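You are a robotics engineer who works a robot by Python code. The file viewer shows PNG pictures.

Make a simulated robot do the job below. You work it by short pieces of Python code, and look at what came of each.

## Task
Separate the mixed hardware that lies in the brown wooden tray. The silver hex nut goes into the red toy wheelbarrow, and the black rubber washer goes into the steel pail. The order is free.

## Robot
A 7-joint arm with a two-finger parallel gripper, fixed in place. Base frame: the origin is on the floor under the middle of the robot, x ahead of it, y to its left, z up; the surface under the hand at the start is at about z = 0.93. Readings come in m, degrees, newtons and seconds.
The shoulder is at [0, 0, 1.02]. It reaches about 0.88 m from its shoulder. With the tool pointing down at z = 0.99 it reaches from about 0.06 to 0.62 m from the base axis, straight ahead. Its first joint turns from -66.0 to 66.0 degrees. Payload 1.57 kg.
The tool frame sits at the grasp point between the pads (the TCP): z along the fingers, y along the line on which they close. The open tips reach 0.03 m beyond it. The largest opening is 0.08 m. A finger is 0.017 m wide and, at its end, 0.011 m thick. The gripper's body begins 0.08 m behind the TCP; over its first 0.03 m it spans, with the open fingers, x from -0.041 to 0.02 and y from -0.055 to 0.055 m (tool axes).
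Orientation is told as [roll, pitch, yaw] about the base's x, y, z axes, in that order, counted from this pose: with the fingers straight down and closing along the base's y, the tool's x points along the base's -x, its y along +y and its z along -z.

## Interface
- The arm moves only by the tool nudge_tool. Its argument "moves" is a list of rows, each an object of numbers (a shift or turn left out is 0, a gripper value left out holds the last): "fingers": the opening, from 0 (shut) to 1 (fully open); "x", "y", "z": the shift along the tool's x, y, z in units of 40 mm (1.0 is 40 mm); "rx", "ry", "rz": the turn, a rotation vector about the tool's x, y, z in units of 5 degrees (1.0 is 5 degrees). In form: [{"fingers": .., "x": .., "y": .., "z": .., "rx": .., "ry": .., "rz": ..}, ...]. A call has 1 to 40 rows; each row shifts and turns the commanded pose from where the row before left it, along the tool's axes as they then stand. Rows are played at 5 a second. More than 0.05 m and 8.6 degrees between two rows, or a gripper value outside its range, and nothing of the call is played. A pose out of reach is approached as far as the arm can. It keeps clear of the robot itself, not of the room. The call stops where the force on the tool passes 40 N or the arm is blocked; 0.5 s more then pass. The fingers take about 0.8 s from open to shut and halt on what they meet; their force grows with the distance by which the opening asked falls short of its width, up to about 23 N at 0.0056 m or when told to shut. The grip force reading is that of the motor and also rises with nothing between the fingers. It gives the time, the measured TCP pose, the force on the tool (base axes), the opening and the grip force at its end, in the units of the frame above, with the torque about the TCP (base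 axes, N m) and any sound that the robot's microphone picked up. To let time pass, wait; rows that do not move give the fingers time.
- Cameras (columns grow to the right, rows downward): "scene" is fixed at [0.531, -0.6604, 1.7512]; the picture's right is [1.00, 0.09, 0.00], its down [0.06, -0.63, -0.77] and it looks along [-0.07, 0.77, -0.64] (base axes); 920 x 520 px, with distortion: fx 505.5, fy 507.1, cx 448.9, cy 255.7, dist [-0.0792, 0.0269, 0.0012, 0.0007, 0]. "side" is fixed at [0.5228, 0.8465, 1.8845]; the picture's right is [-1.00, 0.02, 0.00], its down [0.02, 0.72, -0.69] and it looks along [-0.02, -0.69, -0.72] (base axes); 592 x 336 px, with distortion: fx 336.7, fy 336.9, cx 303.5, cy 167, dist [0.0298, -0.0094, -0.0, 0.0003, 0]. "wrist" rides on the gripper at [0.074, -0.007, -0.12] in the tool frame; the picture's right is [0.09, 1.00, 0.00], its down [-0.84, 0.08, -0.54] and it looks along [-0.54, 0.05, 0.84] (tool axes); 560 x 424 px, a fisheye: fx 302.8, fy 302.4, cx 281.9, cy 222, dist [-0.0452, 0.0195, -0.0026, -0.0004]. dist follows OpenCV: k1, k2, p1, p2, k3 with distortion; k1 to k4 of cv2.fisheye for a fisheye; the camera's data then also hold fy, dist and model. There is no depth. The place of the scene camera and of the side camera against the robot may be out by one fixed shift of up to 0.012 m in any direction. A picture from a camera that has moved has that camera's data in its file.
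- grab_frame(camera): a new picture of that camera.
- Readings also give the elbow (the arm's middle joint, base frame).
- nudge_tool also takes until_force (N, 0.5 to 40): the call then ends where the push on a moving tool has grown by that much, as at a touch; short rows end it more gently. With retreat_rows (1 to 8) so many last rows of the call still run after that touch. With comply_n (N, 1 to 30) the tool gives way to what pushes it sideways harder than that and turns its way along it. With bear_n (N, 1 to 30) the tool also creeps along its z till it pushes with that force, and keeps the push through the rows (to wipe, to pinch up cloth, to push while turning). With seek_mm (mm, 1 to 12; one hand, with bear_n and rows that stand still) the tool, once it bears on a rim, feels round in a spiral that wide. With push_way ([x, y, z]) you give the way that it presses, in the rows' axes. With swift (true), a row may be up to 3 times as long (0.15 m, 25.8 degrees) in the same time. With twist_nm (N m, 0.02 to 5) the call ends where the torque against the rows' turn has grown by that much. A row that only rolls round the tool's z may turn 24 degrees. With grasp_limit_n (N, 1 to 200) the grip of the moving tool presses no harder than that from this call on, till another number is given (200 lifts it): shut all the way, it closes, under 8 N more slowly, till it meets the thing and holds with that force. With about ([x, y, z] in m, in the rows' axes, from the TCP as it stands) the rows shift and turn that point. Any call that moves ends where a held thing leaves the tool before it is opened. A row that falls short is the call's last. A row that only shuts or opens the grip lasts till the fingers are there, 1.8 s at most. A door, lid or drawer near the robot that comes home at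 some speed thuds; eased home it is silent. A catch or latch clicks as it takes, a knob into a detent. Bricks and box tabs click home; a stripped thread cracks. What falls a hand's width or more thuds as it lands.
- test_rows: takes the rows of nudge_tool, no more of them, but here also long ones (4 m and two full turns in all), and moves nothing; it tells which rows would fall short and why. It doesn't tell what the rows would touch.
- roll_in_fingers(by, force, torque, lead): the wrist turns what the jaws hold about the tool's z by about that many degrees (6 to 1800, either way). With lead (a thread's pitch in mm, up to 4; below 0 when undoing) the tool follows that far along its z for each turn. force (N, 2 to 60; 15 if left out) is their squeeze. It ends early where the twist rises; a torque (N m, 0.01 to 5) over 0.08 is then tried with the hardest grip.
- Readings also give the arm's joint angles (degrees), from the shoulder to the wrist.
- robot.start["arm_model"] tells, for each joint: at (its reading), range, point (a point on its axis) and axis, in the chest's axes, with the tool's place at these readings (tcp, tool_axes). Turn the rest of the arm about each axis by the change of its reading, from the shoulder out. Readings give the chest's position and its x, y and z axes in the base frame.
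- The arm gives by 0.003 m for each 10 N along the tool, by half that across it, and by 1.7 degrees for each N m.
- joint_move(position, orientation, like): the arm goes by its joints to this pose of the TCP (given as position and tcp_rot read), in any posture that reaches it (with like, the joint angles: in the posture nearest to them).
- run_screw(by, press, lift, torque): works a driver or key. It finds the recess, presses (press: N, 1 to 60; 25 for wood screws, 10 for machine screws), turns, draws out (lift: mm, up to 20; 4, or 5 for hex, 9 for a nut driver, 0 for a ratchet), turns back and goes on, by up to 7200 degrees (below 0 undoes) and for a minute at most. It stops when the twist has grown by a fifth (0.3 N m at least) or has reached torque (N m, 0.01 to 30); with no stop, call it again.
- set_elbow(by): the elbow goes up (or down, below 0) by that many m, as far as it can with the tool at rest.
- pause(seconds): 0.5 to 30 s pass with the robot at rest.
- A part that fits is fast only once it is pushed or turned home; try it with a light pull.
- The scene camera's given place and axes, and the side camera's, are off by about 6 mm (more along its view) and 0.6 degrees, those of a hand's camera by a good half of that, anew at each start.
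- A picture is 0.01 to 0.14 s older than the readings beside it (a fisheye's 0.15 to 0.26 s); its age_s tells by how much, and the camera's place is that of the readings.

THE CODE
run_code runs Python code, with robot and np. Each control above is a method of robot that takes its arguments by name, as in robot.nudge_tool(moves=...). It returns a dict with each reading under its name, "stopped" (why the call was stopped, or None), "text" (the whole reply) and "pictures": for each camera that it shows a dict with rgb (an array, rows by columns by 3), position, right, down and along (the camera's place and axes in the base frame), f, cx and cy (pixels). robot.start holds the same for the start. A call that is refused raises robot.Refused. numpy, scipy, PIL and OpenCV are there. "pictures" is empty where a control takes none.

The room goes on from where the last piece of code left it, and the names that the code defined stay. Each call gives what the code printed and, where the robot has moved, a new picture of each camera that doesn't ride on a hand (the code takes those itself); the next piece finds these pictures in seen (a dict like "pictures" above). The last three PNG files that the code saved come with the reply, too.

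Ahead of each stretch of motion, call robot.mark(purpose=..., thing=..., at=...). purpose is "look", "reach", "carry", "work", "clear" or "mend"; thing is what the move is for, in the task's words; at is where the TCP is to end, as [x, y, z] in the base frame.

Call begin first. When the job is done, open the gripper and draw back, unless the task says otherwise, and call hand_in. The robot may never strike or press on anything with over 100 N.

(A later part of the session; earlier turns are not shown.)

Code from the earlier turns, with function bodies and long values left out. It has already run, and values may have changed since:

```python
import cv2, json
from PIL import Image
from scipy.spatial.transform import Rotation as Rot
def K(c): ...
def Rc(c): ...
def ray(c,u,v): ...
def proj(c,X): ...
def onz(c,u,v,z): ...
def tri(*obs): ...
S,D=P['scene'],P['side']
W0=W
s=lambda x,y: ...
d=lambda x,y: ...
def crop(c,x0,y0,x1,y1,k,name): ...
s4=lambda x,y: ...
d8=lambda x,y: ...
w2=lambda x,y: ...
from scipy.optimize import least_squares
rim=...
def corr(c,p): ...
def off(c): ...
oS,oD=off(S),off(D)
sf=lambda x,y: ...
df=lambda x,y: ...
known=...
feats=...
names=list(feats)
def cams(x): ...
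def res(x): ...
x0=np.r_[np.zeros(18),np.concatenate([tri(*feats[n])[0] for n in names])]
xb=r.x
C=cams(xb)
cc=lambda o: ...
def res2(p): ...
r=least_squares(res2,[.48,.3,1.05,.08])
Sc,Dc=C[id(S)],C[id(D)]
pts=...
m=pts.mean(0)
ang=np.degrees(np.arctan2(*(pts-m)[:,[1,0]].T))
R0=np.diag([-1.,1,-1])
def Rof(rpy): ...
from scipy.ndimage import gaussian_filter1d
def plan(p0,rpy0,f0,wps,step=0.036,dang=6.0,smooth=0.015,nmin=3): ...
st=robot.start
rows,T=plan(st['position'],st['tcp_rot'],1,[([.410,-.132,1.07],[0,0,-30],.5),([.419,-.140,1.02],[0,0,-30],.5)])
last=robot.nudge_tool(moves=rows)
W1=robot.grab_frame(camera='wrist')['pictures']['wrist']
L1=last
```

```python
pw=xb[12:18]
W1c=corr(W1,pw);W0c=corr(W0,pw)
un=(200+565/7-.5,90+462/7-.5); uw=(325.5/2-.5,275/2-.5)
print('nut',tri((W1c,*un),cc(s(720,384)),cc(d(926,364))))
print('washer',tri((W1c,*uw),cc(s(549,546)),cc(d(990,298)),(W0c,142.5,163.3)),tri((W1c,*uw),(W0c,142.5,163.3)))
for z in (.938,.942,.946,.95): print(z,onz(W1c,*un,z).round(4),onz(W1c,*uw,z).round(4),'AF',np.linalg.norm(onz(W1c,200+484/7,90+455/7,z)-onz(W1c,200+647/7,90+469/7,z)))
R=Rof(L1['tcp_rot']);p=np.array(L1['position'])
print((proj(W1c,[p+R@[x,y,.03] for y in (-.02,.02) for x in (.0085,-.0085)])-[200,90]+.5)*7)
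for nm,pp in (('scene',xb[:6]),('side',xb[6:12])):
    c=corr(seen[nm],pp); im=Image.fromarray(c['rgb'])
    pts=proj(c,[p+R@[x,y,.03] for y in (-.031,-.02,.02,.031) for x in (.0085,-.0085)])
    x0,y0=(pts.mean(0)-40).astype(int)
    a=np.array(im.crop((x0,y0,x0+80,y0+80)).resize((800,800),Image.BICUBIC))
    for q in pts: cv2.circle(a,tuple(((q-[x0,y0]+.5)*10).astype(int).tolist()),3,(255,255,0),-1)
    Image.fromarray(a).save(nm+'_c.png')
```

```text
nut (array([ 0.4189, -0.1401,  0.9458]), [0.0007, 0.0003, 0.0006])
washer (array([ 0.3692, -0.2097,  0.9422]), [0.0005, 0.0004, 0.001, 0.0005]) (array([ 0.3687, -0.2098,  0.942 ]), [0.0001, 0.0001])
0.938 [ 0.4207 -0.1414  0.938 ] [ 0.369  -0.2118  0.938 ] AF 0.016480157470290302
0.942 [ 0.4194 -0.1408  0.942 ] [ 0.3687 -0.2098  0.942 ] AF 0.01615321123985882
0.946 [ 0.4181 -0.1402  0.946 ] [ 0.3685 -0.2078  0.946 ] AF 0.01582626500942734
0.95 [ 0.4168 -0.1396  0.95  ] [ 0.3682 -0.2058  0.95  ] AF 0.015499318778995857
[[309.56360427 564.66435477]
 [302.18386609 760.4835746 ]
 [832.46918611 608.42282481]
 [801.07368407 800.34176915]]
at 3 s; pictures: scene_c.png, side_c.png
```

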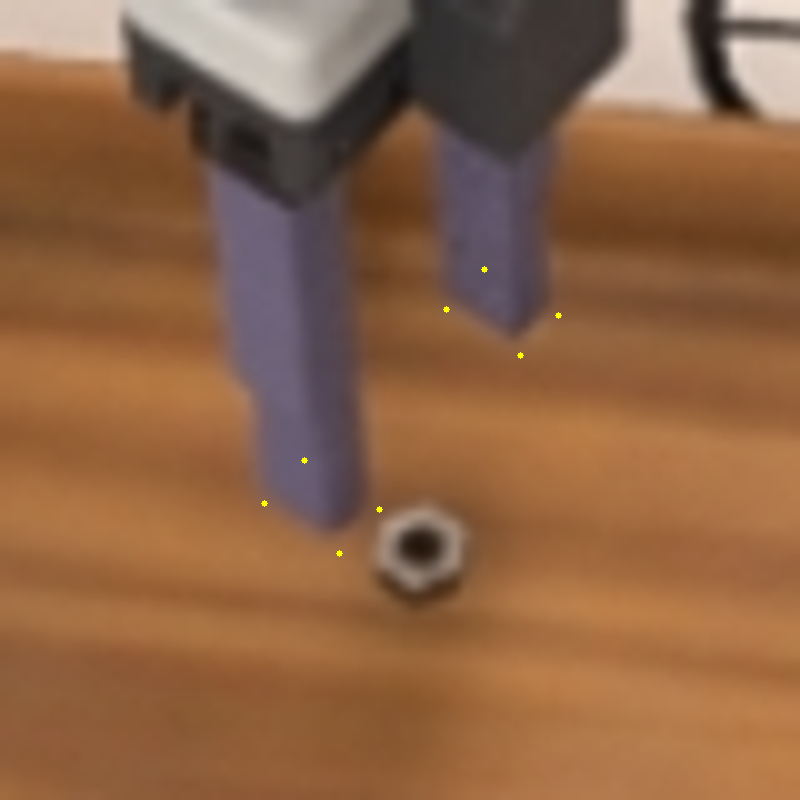

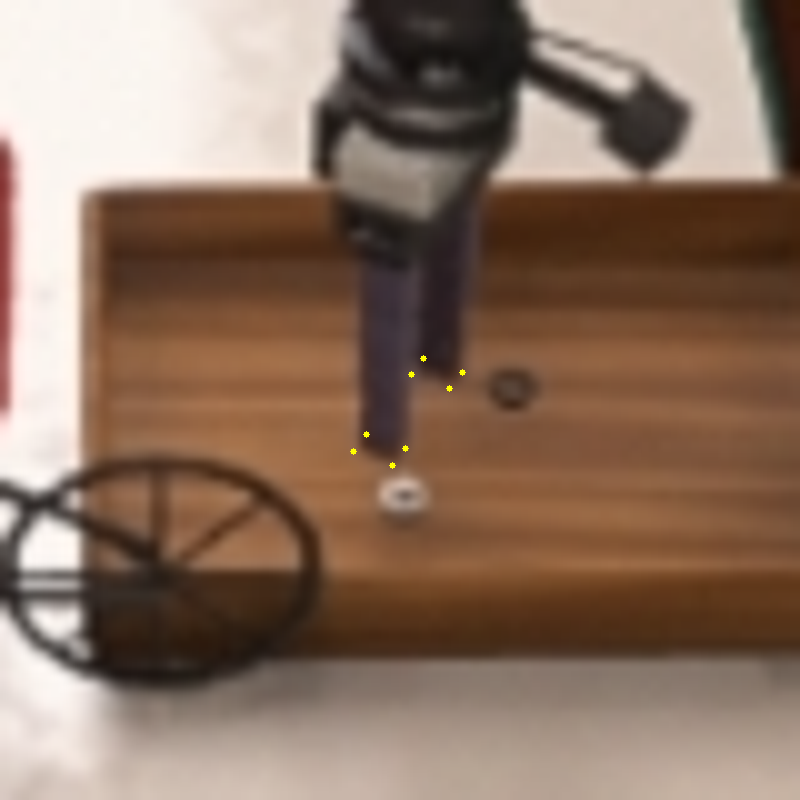

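```python
rows,T=plan(last['position'],last['tcp_rot'],.5,[([.419,-.140,.974],[0,0,-30],.42)],step=.025)
last=robot.nudge_tool(moves=rows);print(last['text'])
last=robot.nudge_tool(moves=[dict(z=.0012/.04)]*10,until_force=2.0);print(last['text'])
W2=robot.grab_frame(camera='wrist')['pictures']['wrist'];crop(W2,200,110,360,250,7,'w2.png')
```

```text
t: 4.0
position: [0.4171, -0.1389, 0.9738]
tcp_rot: [0.3, -0.2, -30.0]
contact_force: [-0.4, 0.5, -1.9]
moment: [-0.01, 0.02, -0.03]
gripper_width: 0.0342
finger_force: 0.1
joint angles: [18.5, 17.2, 16.9, 90.0, 0.3, 55.6, 11.3]
elbow: [0.1722, -0.0572, 1.3323]
joints allow a turn about the tool's z of: [160.0, -180.0]
chest position: [0.0003, -0.0003, 1.0216]
chest axes: [[1.0, 0.0, 0.0], [0.0, 1.0, 0.0], [0.0, 0.0, 1.0]]
t: 5.7
position: [0.4174, -0.1395, 0.9689]
tcp_rot: [0.2, -0.1, -30.0]
contact_force: [0.5, 0.1, 0.0]
moment: [0.02, -0.01, 0.02]
gripper_width: 0.0341
finger_force: 0.0
joint angles: [18.5, 17.6, 17.2, 90.1, 0.2, 55.0, 11.3]
elbow: [0.174, -0.0554, 1.333]
joints allow a turn about the tool's z of: [160.0, -180.0]
chest position: [0.0003, -0.0003, 1.0216]
chest axes: [[1.0, 0.0, 0.0], [0.0, 1.0, 0.0], [0.0, 0.0, 1.0]]
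stopped in row 6: the force on the tool changed by as much as was asked; the commanded pose now lies on the row's line, as far along as the tool got
at 6 s; pictures: scene, side, w2.png
```

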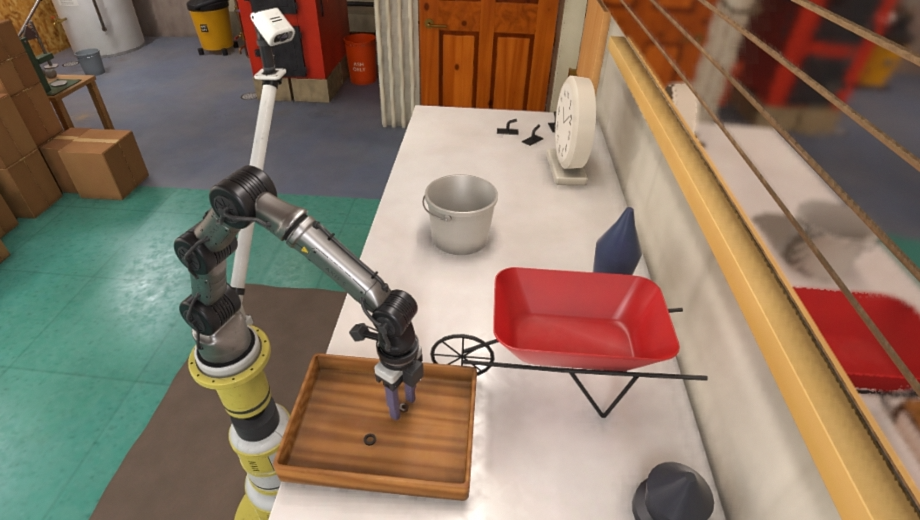

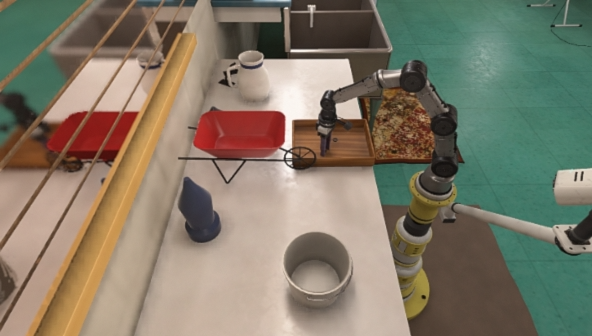

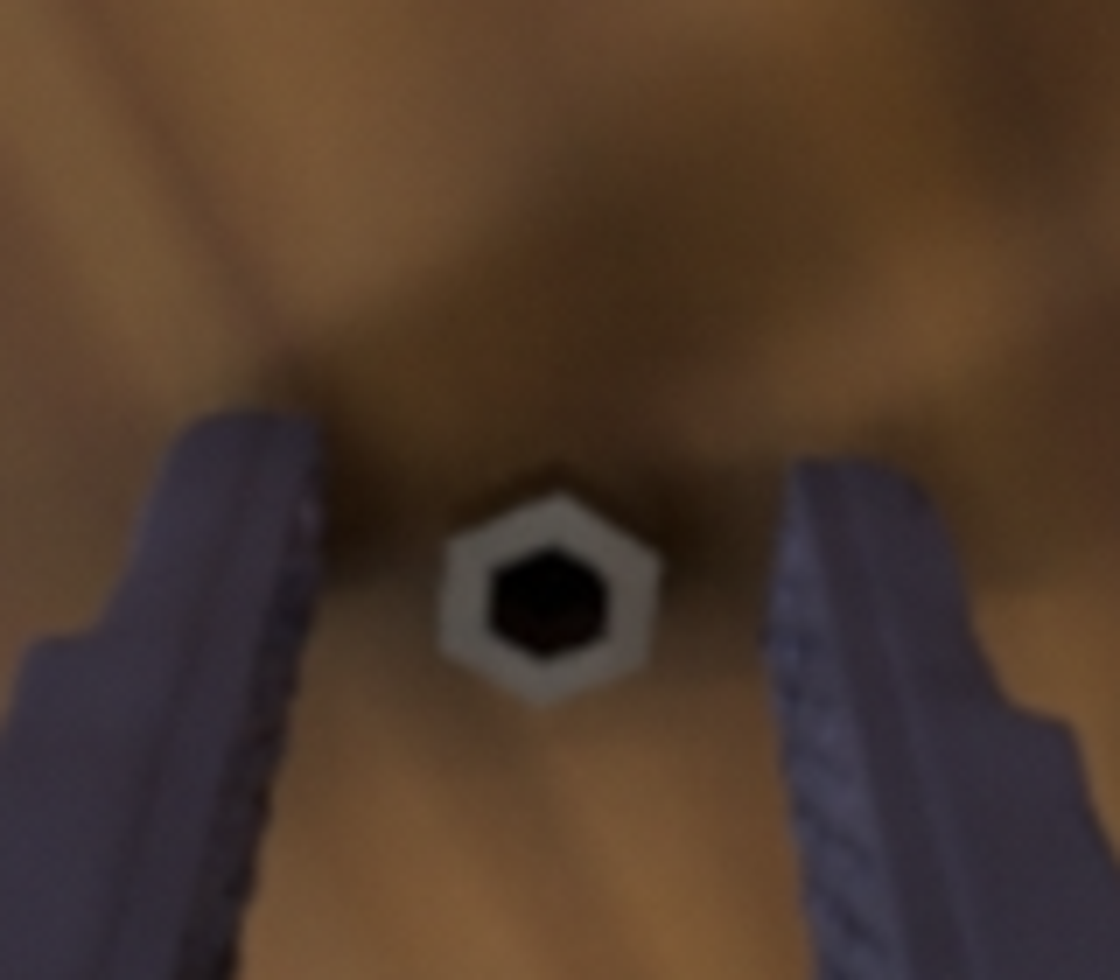

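```python
L2=last
last=robot.nudge_tool(moves=[dict(fingers=0)],grasp_limit_n=15);print(last['text'])
W3=robot.grab_frame(camera='wrist')['pictures']['wrist'];crop(W3,200,110,360,250,7,'w2.png')
print(tri((W1c,*un),(corr(W2,pw),200+549/7-.5,110+601/7-.5),cc(s(720,384)),cc(d(926,364))))
```

```text
t: 6.8
position: [0.4187, -0.1386, 0.9686]
tcp_rot: [0.2, -0.1, -30.0]
contact_force: [0.5, 0.1, 0.3]
mean force: [-0.18, 0.07, 0.1]
moment: [0.01, -0.02, 0.0]
gripper_width: 0.0172
finger_force: 13.4
joint angles: [18.5, 17.7, 17.2, 89.9, 0.2, 55.1, 11.4]
elbow: [0.1758, -0.0576, 1.3304]
joints allow a turn about the tool's z of: [160.0, -180.0]
chest position: [0.0003, -0.0003, 1.0216]
chest axes: [[1.0, 0.0, 0.0], [0.0, 1.0, 0.0], [0.0, 0.0, 1.0]]
(array([ 0.4189, -0.14  ,  0.9458]), [0.0007, 0.0002, 0.0002, 0.0006])
at 7 s; pictures: scene, side, w2.png
```

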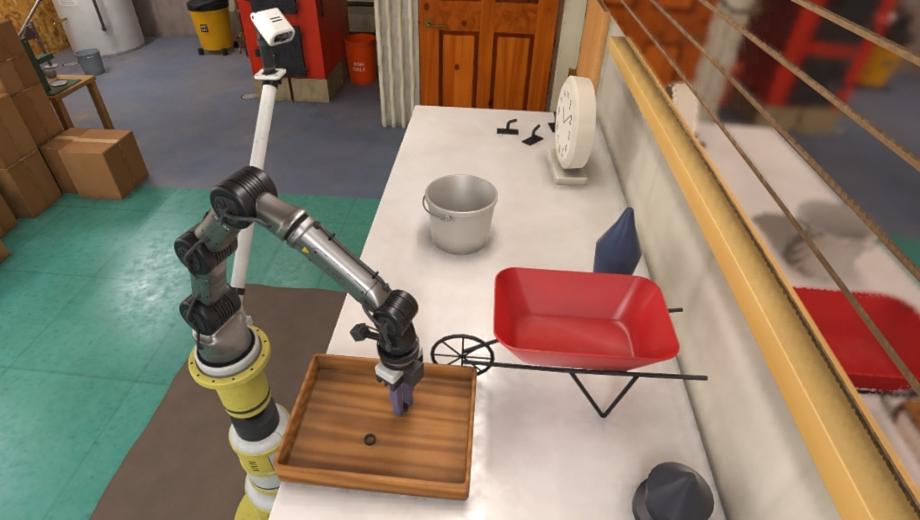

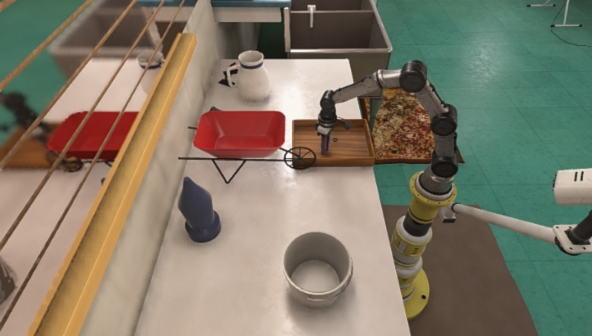

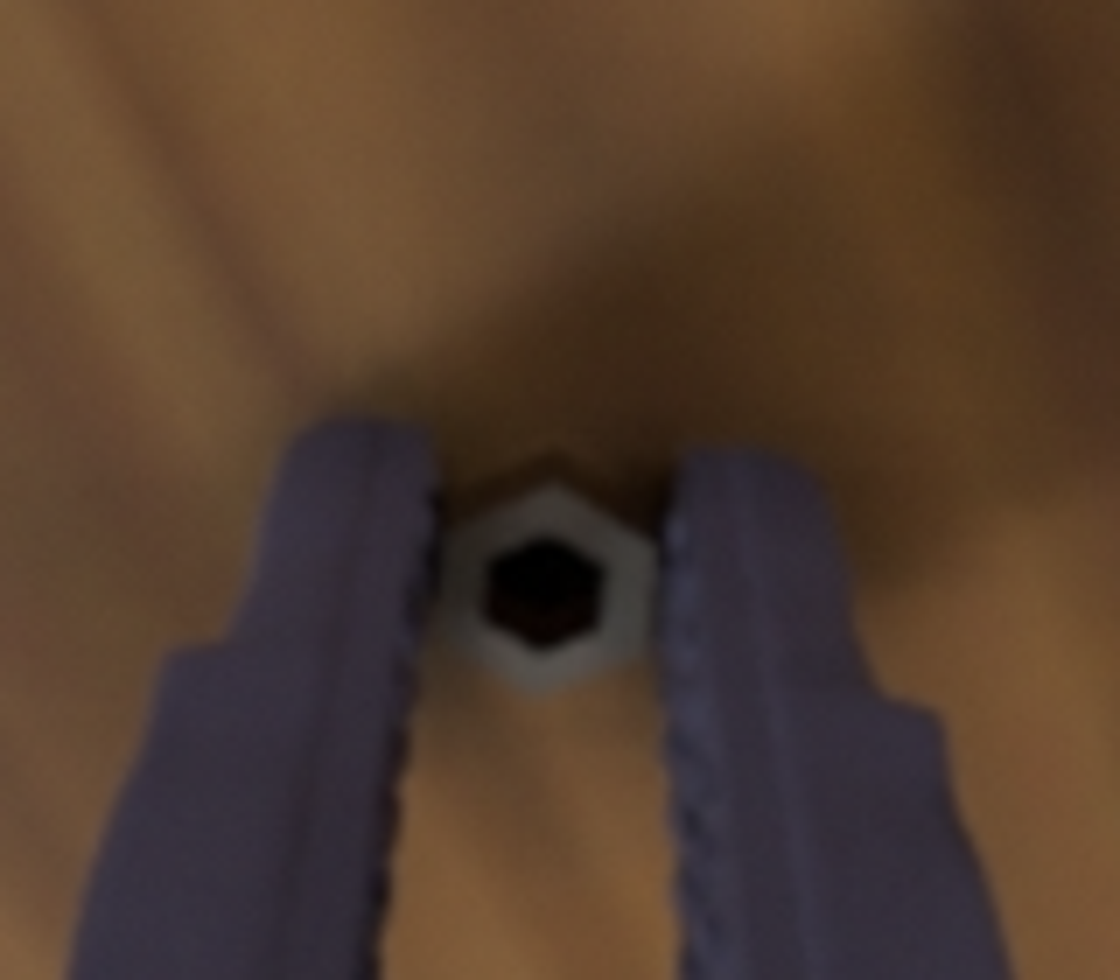

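```python
robot.mark(purpose='carry',thing='silver hex nut',at=[.645,-.048,1.097])
cmd=([.4183,-.139,.9686],[0.1,-0.2,-30],0)
wps=[([.422,-.138,1.04],[0,0,-29],0),([.47,-.10,1.175],[0,-14,-16],0),([.53,-.07,1.208],[0,-22,-8],0),([.60,-.05,1.20],[0,-25,-4],0),([.638,-.048,1.135],[0,-22,-4],0)]
rows,T=plan(*cmd,wps,step=.032)
t=robot.test_rows(moves=rows)['text'];print(len(rows),t)
if 'every row is in reach' in t:
    last=robot.nudge_tool(moves=rows);print(last['text']);cmd=wps[-1]
    W4=robot.grab_frame(camera='wrist')['pictures']['wrist'];crop(W4,0,0,560,424,2,'w.png')
```

```text
16 every row is in reach
t: 10.4
position: [0.6383, -0.0467, 1.1341]
tcp_rot: [-0.2, -22.4, -3.8]
contact_force: [0.0, -0.8, 1.3]
moment: [0.01, 0.0, -0.01]
gripper_width: 0.0172
finger_force: 13.6
joint angles: [4.2, 43.0, -1.2, 41.1, -0.1, 74.7, -0.2]
elbow: [0.2691, -0.0195, 1.2717]
joints allow a turn about the tool's z of: [170.0, -170.0]
chest position: [0.0003, -0.0003, 1.0216]
chest axes: [[1.0, 0.0, 0.0], [0.0, 1.0, 0.0], [0.0, 0.0, 1.0]]
at 10 s; pictures: scene, side, w.png
```

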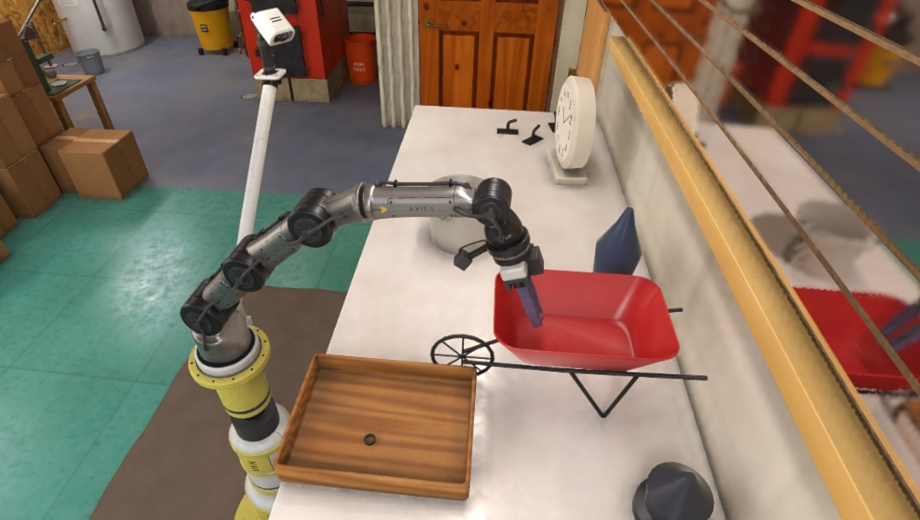

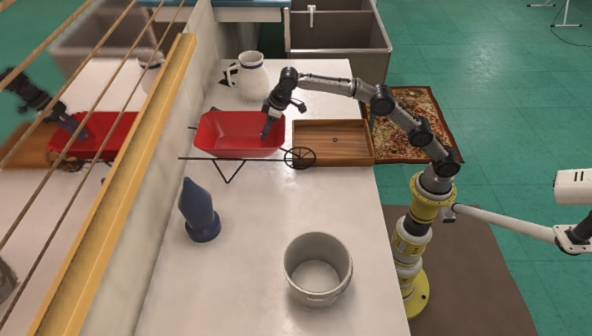

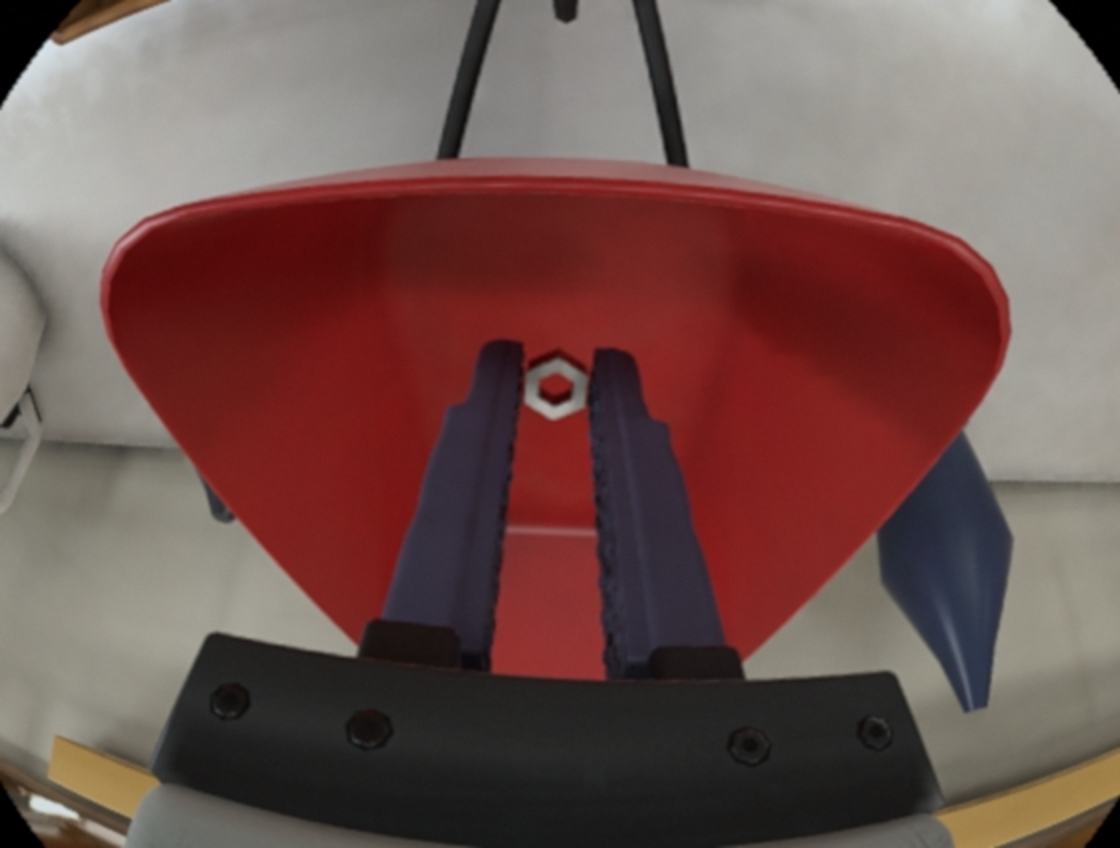

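```python
W4c=corr(W4,pw)
print(W4['position'])
for z in (1.04,1.05,1.055,1.06,1.065,1.07):
    print(z,[onz(W4c,x/2-.5,y/2-.5,z)[:2].round(3) for x,y in ((552,530),(405,340),(712,370))])
print([onz(W4c,560/2,180/2,z).round(3) for z in (1.13,1.14)])
a=W4['rgb'][60:340,130:430,0].astype(float);a=cv2.GaussianBlur(a,(0,0),1)
Image.fromarray(np.clip((a-85)*4.5,0,255).astype('uint8')).resize((1200,1120),Image.BICUBIC).save('w.png')
crop(seen['scene'],430,200,690,390,5,'s.png')
```

```text
[ 0.5223 -0.047   1.2169]
1.04 [array([ 0.872, -0.053]), array([ 0.704, -0.116]), array([0.715, 0.016])]
1.05 [array([ 0.852, -0.053]), array([ 0.693, -0.112]), array([0.704, 0.013])]
1.055 [array([ 0.842, -0.053]), array([ 0.688, -0.11 ]), array([0.699, 0.011])]
1.06 [array([ 0.832, -0.052]), array([ 0.683, -0.108]), array([0.693, 0.009])]
1.065 [array([ 0.822, -0.052]), array([ 0.678, -0.106]), array([0.688, 0.007])]
1.07 [array([ 0.813, -0.052]), array([ 0.673, -0.104]), array([0.683, 0.006])]
[array([ 0.575, -0.047,  1.13 ]), array([ 0.569, -0.047,  1.14 ])]
at 10 s; pictures: w.png, s.png
```

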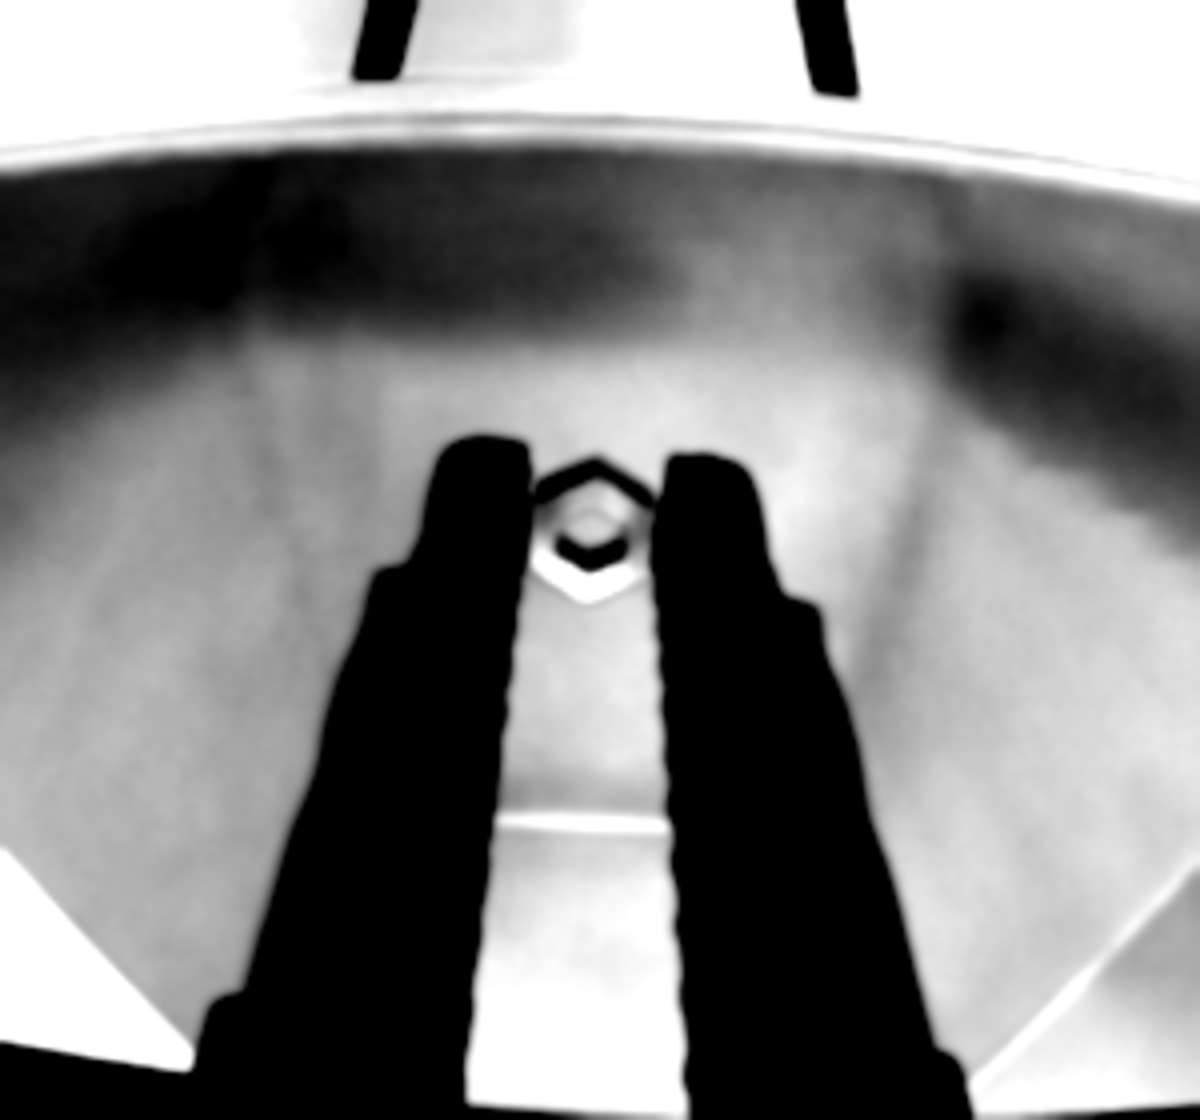

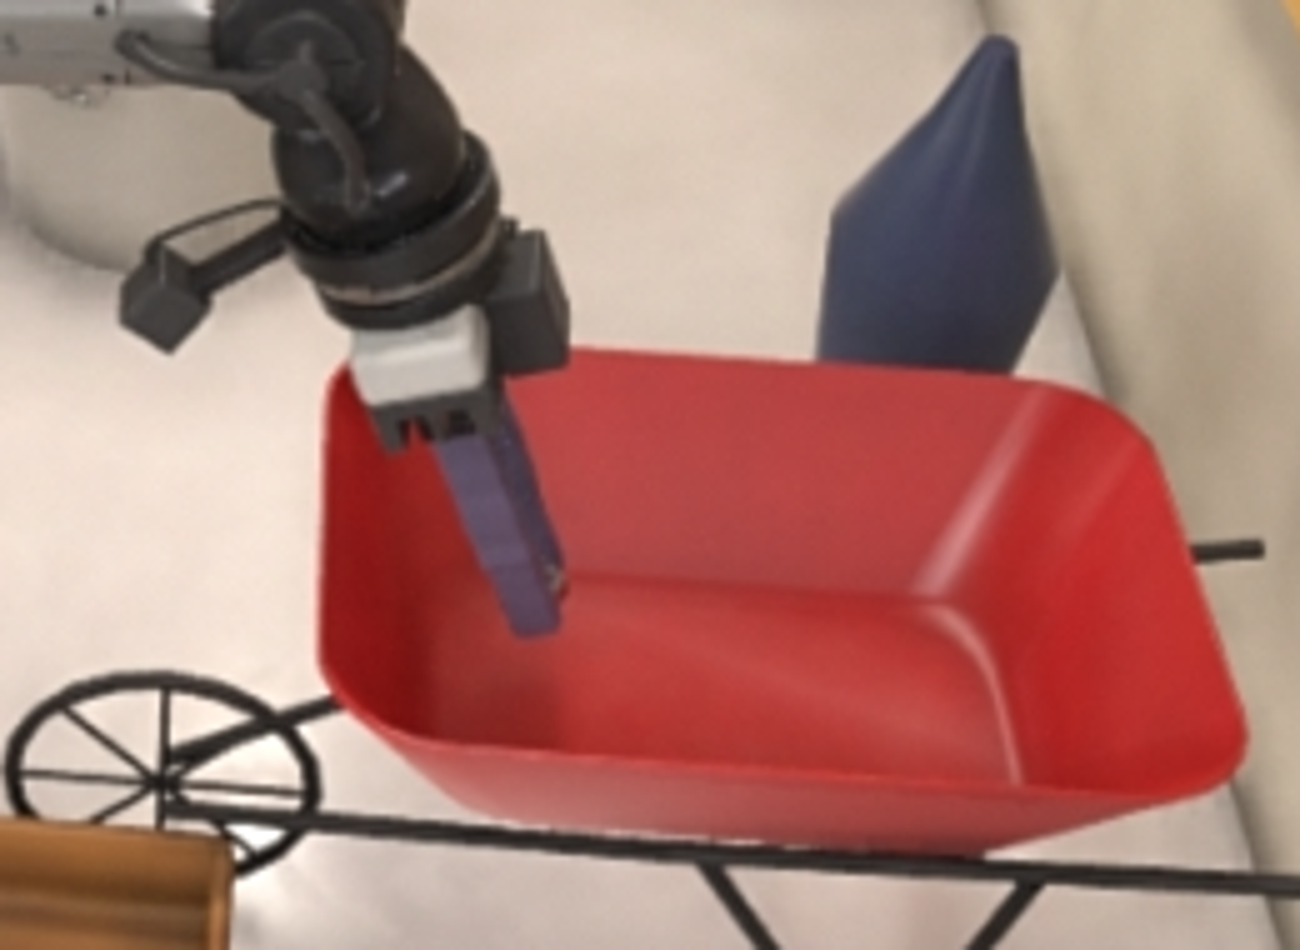

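```python
wps=[([.650,-.049,1.099],[0,-22,-4],0)]
rows,T=plan(*cmd,wps,step=.012)
t=robot.test_rows(moves=rows)['text'];print(len(rows),t)
if 'every row is in reach' in t:
    last=robot.nudge_tool(moves=rows,until_force=4);print(last['text']);cmd=wps[-1]
    if last['position'][2]<1.107:
        if last['stopped']: cmd=(list(last['position']),cmd[1],0)
        robot.mark(purpose='clear',thing='silver hex nut',at=[.60,-.05,1.20])
        last=robot.nudge_tool(moves=[dict(fingers=.48)]);print(last['text']);cmd=(cmd[0],cmd[1],.48)
    W5=robot.grab_frame(camera='wrist')['pictures']['wrist'];crop(W5,0,0,560,424,2,'w.png')
```

```text
6 every row is in reach
t: 12.5
position: [0.6502, -0.0486, 1.0981]
tcp_rot: [-0.2, -21.9, -3.9]
contact_force: [-0.5, 0.3, 0.4]
moment: [-0.04, 0.02, 0.0]
gripper_width: 0.0172
finger_force: 12.8
joint angles: [4.2, 44.6, 0.7, 42.1, -0.1, 70.8, -0.3]
elbow: [0.2785, -0.0198, 1.2613]
joints allow a turn about the tool's z of: [170.0, -170.0]
chest position: [0.0003, -0.0003, 1.0216]
chest axes: [[1.0, 0.0, 0.0], [0.0, 1.0, 0.0], [0.0, 0.0, 1.0]]
t: 13.1
position: [0.6503, -0.0486, 1.0982]
tcp_rot: [-0.2, -21.9, -3.9]
contact_force: [-0.1, 0.3, -0.7]
mean force: [0.3, 0.06, 0.03]
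moment: [0.03, -0.03, -0.01]
gripper_width: 0.0384
finger_force: 0.0
joint angles: [4.2, 44.6, 0.7, 42.1, -0.2, 70.8, -0.3]
elbow: [0.2785, -0.0198, 1.2613]
joints allow a turn about the tool's z of: [170.0, -170.0]
chest position: [0.0003, -0.0003, 1.0216]
chest axes: [[1.0, 0.0, 0.0], [0.0, 1.0, 0.0], [0.0, 0.0, 1.0]]
at 13 s; pictures: scene, side, w.png
```

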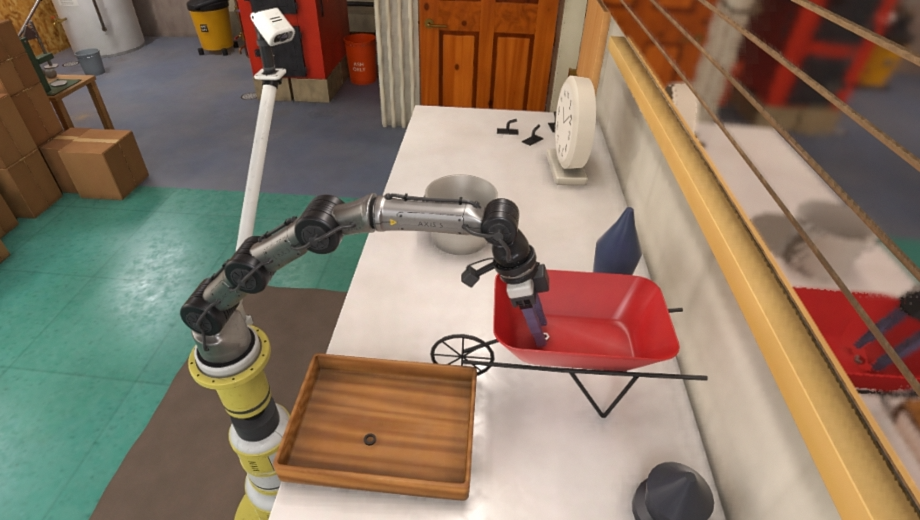

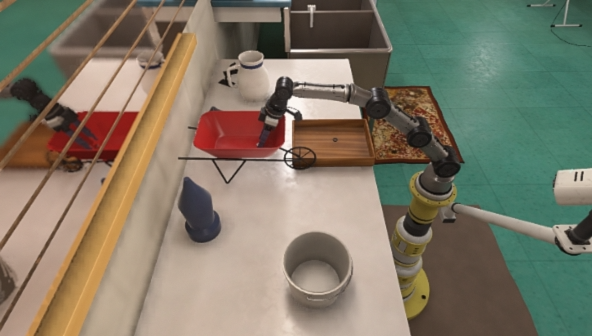

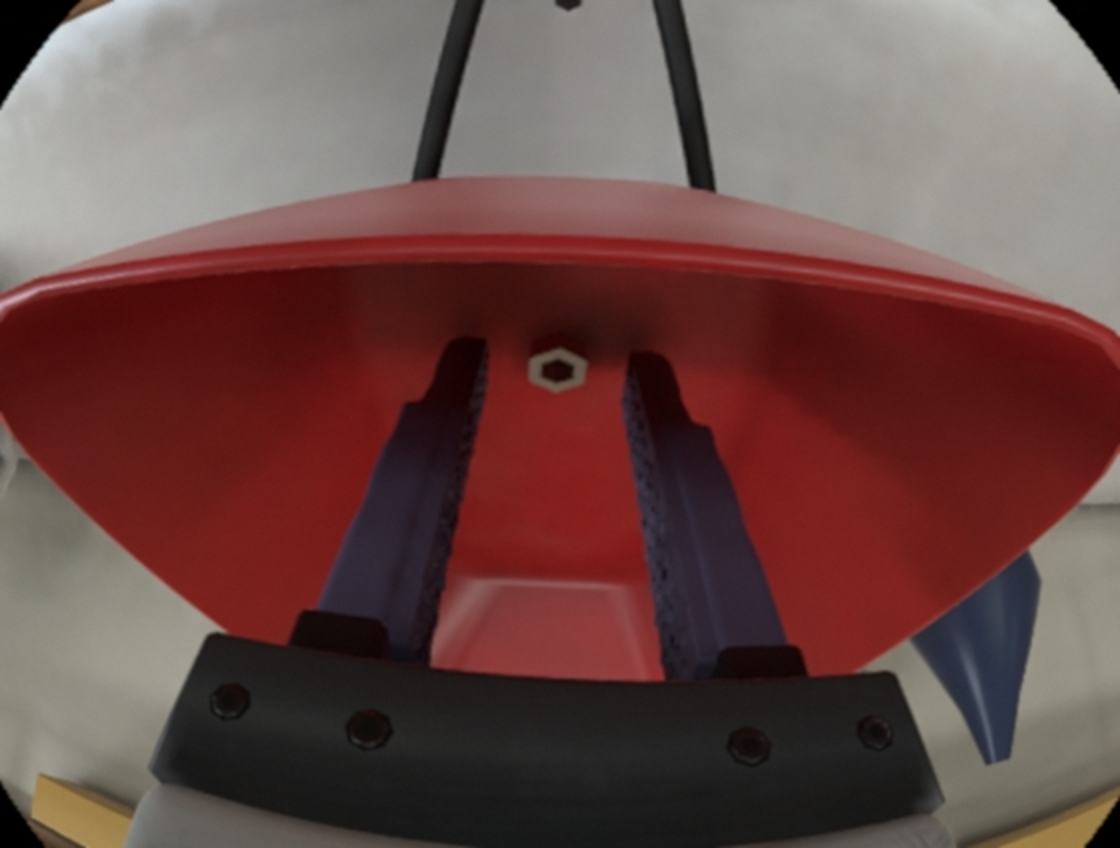

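```python
wps=[([.634,-.049,1.142],[0,-22,-4],.48),([.60,-.052,1.20],[0,-24,-5],.48)]
rows,T=plan(*cmd,wps,step=.036)
wps2=[([.53,-.09,1.203],[0,-20,-10],.48),([.378,-.203,1.06],[0,0,-25],.48),([.369,-.2097,.99],[0,0,-25],.48)]
rows2,T2=plan(*wps[-1],wps2,step=.036)
t=robot.test_rows(moves=rows+rows2)['text'];print(len(rows),len(rows2),t)
if 'every row is in reach' in t:
    last=robot.nudge_tool(moves=rows);print(last['position'],last['stopped']);cmd=wps[-1]
    if not last['stopped']:
        robot.mark(purpose='reach',thing='black rubber washer',at=[.369,-.2097,.968])
        last=robot.nudge_tool(moves=rows2);print(last['text']);cmd=wps2[-1]
        W6=robot.grab_frame(camera='wrist')['pictures']['wrist'];crop(W6,200,110,360,250,7,'w2.png')
```

```text
6 13 every row is in reach
[0.5996, -0.0531, 1.1991] None
t: 17.9
position: [0.3679, -0.2102, 0.9907]
tcp_rot: [-0.1, -0.1, -24.8]
contact_force: [0.6, -0.5, 0.1]
moment: [0.0, 0.02, -0.02]
gripper_width: 0.0384
finger_force: 0.1
joint angles: [29.5, 12.7, 19.1, 90.3, -0.2, 57.8, -4.6]
elbow: [0.1413, -0.0809, 1.3435]
joints allow a turn about the tool's z of: [170.0, -160.0]
chest position: [0.0003, -0.0003, 1.0216]
chest axes: [[1.0, 0.0, 0.0], [0.0, 1.0, 0.0], [0.0, 0.0, 1.0]]
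at 18 s; pictures: scene, side, w2.png
```

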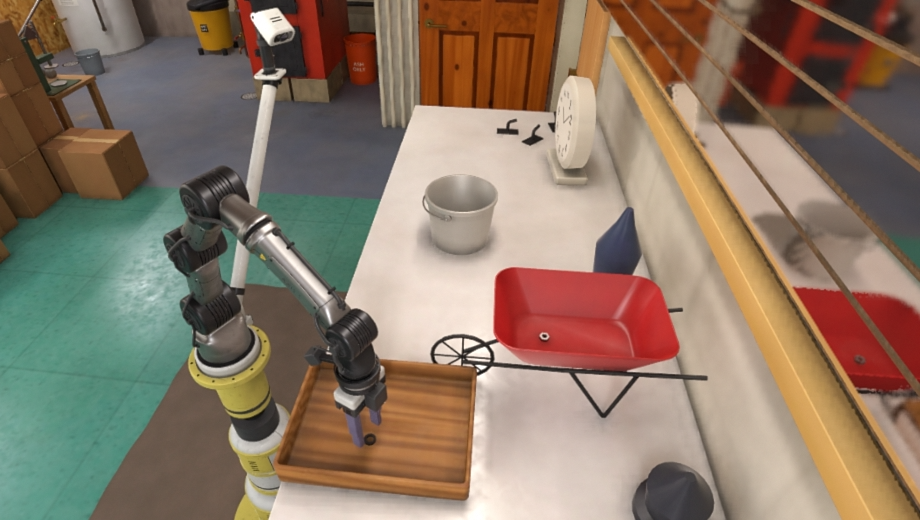

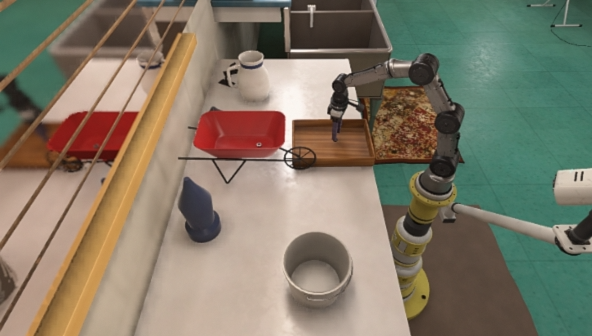

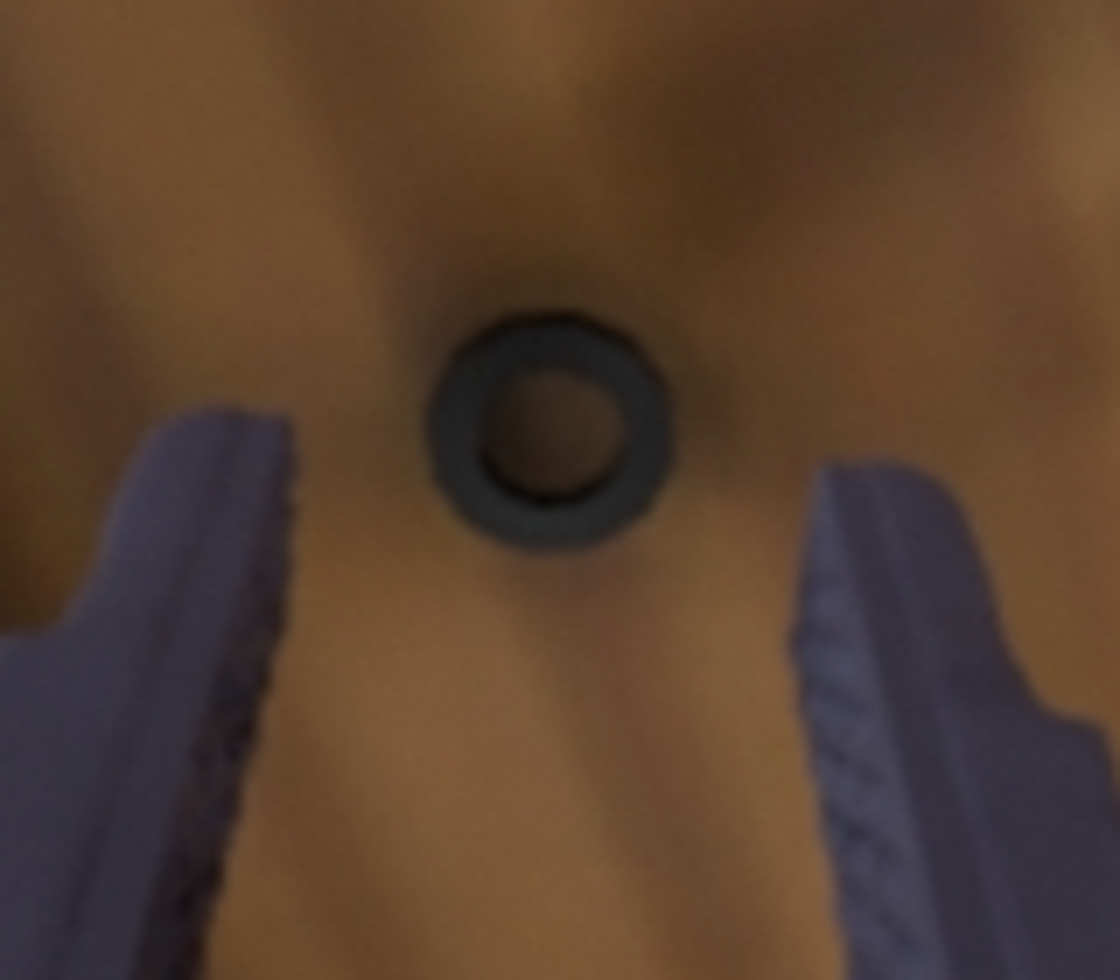

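```python
W6c=corr(W6,pw);u6=(200+552/7-.5,110+437/7-.5)
X,e=tri((W6c,*u6),(W1c,*uw),(W0c,142.5,163.3));print(X,e,onz(W6c,*u6,.942))
dxy=onz(W6c,*u6,.942)-np.array(last['position']);dxy[2]=0
dt=Rof(cmd[1]).T@dxy;print(dt)
assert np.linalg.norm(dt)<.004
dt*=.5
zs=[.005,.005,.004,.003,.002]+[.001]*8
rows=[dict(z=z/.04,x=float(dt[0]/3/.04) if i<3 else 0,y=float(dt[1]/3/.04) if i<3 else 0) for i,z in enumerate(zs)]
last=robot.nudge_tool(moves=rows,until_force=2.5);print(last['text'])
W7=robot.grab_frame(camera='wrist')['pictures']['wrist'];crop(W7,200,110,360,250,7,'w2.png')
```

```text
[ 0.3694 -0.2113  0.9396] [0.0005, 0.0005, 0.0005] [ 0.36852616 -0.21140366  0.942     ]
[-0.00107619 -0.00082626  0.        ]
t: 20.5
position: [0.3688, -0.2103, 0.9679]
tcp_rot: [-0.1, -0.1, -24.8]
contact_force: [1.1, 0.3, 1.7]
moment: [0.02, 0.01, 0.03]
gripper_width: 0.0384
finger_force: 0.0
joint angles: [29.6, 13.8, 20.9, 91.1, -0.2, 54.2, -4.6]
elbow: [0.1474, -0.0845, 1.3343]
joints allow a turn about the tool's z of: [170.0, -160.0]
chest position: [0.0003, -0.0003, 1.0216]
chest axes: [[1.0, 0.0, 0.0], [0.0, 1.0, 0.0], [0.0, 0.0, 1.0]]
stopped in row 11: the force on the tool changed by as much as was asked; the commanded pose now lies on the row's line, as far along as the tool got
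at 20 s; pictures: scene, side, w2.png
```

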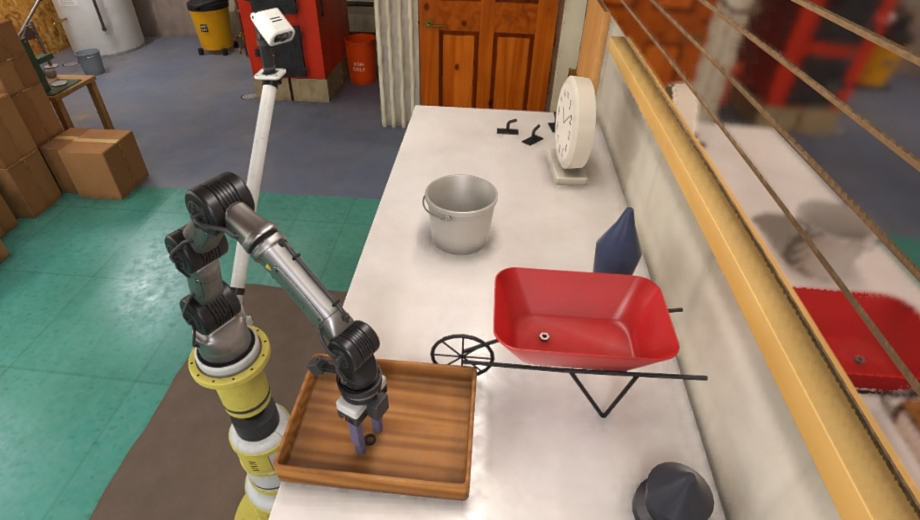

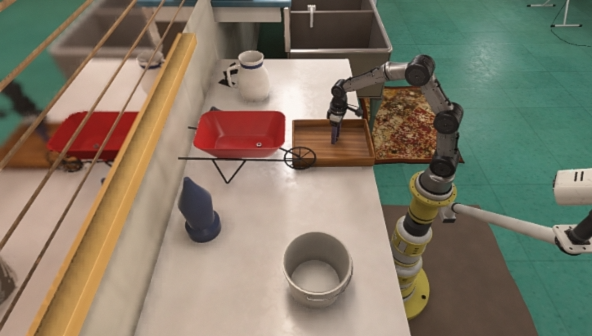

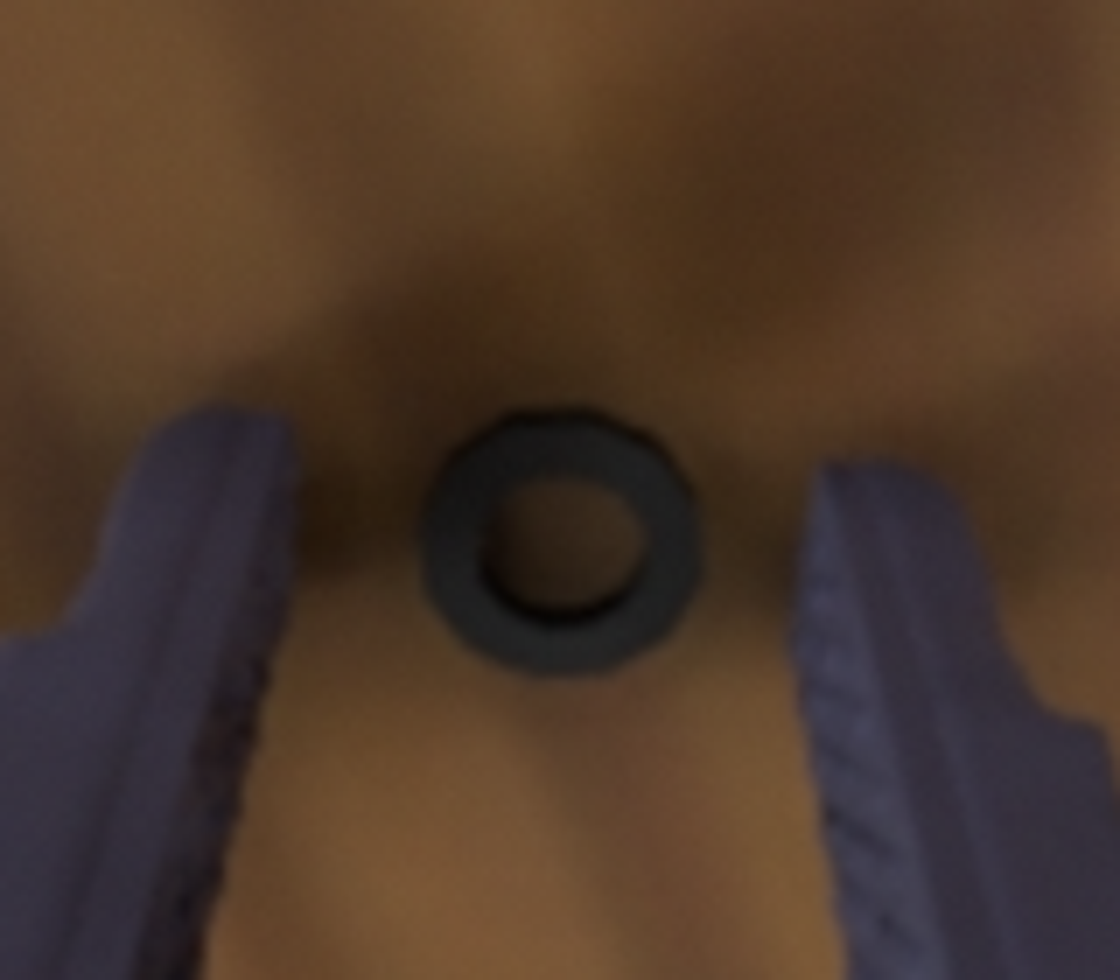

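```python
last=robot.nudge_tool(moves=[dict(fingers=0)],grasp_limit_n=10);print(last['text'])
W8=robot.grab_frame(camera='wrist')['pictures']['wrist'];crop(W8,200,110,360,250,7,'w2.png')
cmd=([.3693,-.2103,.9677],[0,0,-25],0)
pc=np.array([.481,.406]);ur=pc/np.linalg.norm(pc);print(np.linalg.norm(pc),np.degrees(np.arctan2(pc[1],pc[0])))
for pit,rr,z in ((0,.60,.99),(-4,.615,.985),(-6,.62,.985),(-8,.625,.985),(-10,.63,.985),(-14,.62,1.13),(-18,.62,1.13)):
    rows,T=plan(*cmd,[([.38,0,1.14],[0,0,0],0),([*(ur*rr),z],[0,pit,40],0)],step=.045)
    print(pit,rr,z,robot.test_rows(moves=rows)['text'])
for z in (.93,.935,.94,.95):print(z,[onz(*cc(o),z).round(3) for o in (d8(365,318),d8(175,450),d8(560,490),s4(200,380))])
```

```text
t: 21.8
position: [0.3688, -0.2103, 0.9679]
tcp_rot: [-0.1, 0.0, -24.8]
contact_force: [0.1, -0.6, -0.2]
mean force: [-0.11, -0.12, -0.03]
moment: [-0.01, 0.0, 0.0]
gripper_width: 0.0198
finger_force: 9.1
joint angles: [29.6, 13.8, 20.9, 91.1, -0.2, 54.2, -4.6]
elbow: [0.1474, -0.0845, 1.3343]
joints allow a turn about the tool's z of: [170.0, -160.0]
chest position: [0.0003, -0.0003, 1.0216]
chest axes: [[1.0, 0.0, 0.0], [0.0, 1.0, 0.0], [0.0, 0.0, 1.0]]
0.62944181621497 40.16687003905487
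0 0.6 0.99 every row is in reach
-4 0.615 0.985 every row is in reach
-6 0.62 0.985 every row is in reach
-8 0.625 0.985 every row is in reach
-10 0.63 0.985 every row is in reach
-14 0.62 1.13 every row is in reach
-18 0.62 1.13 every row is in reach
0.93 [array([0.476, 0.331, 0.93 ]), array([0.55 , 0.383, 0.93 ]), array([0.408, 0.401, 0.93 ]), array([0.488, 0.328, 0.93 ])]
0.935 [array([0.477, 0.333, 0.935]), array([0.55 , 0.385, 0.935]), array([0.408, 0.403, 0.935]), array([0.488, 0.322, 0.935])]
0.94 [array([0.477, 0.336, 0.94 ]), array([0.549, 0.387, 0.94 ]), array([0.409, 0.406, 0.94 ]), array([0.488, 0.316, 0.94 ])]
0.95 [array([0.477, 0.341, 0.95 ]), array([0.549, 0.392, 0.95 ]), array([0.41, 0.41, 0.95]), array([0.489, 0.304, 0.95 ])]
at 22 s; pictures: scene, side, w2.png
```

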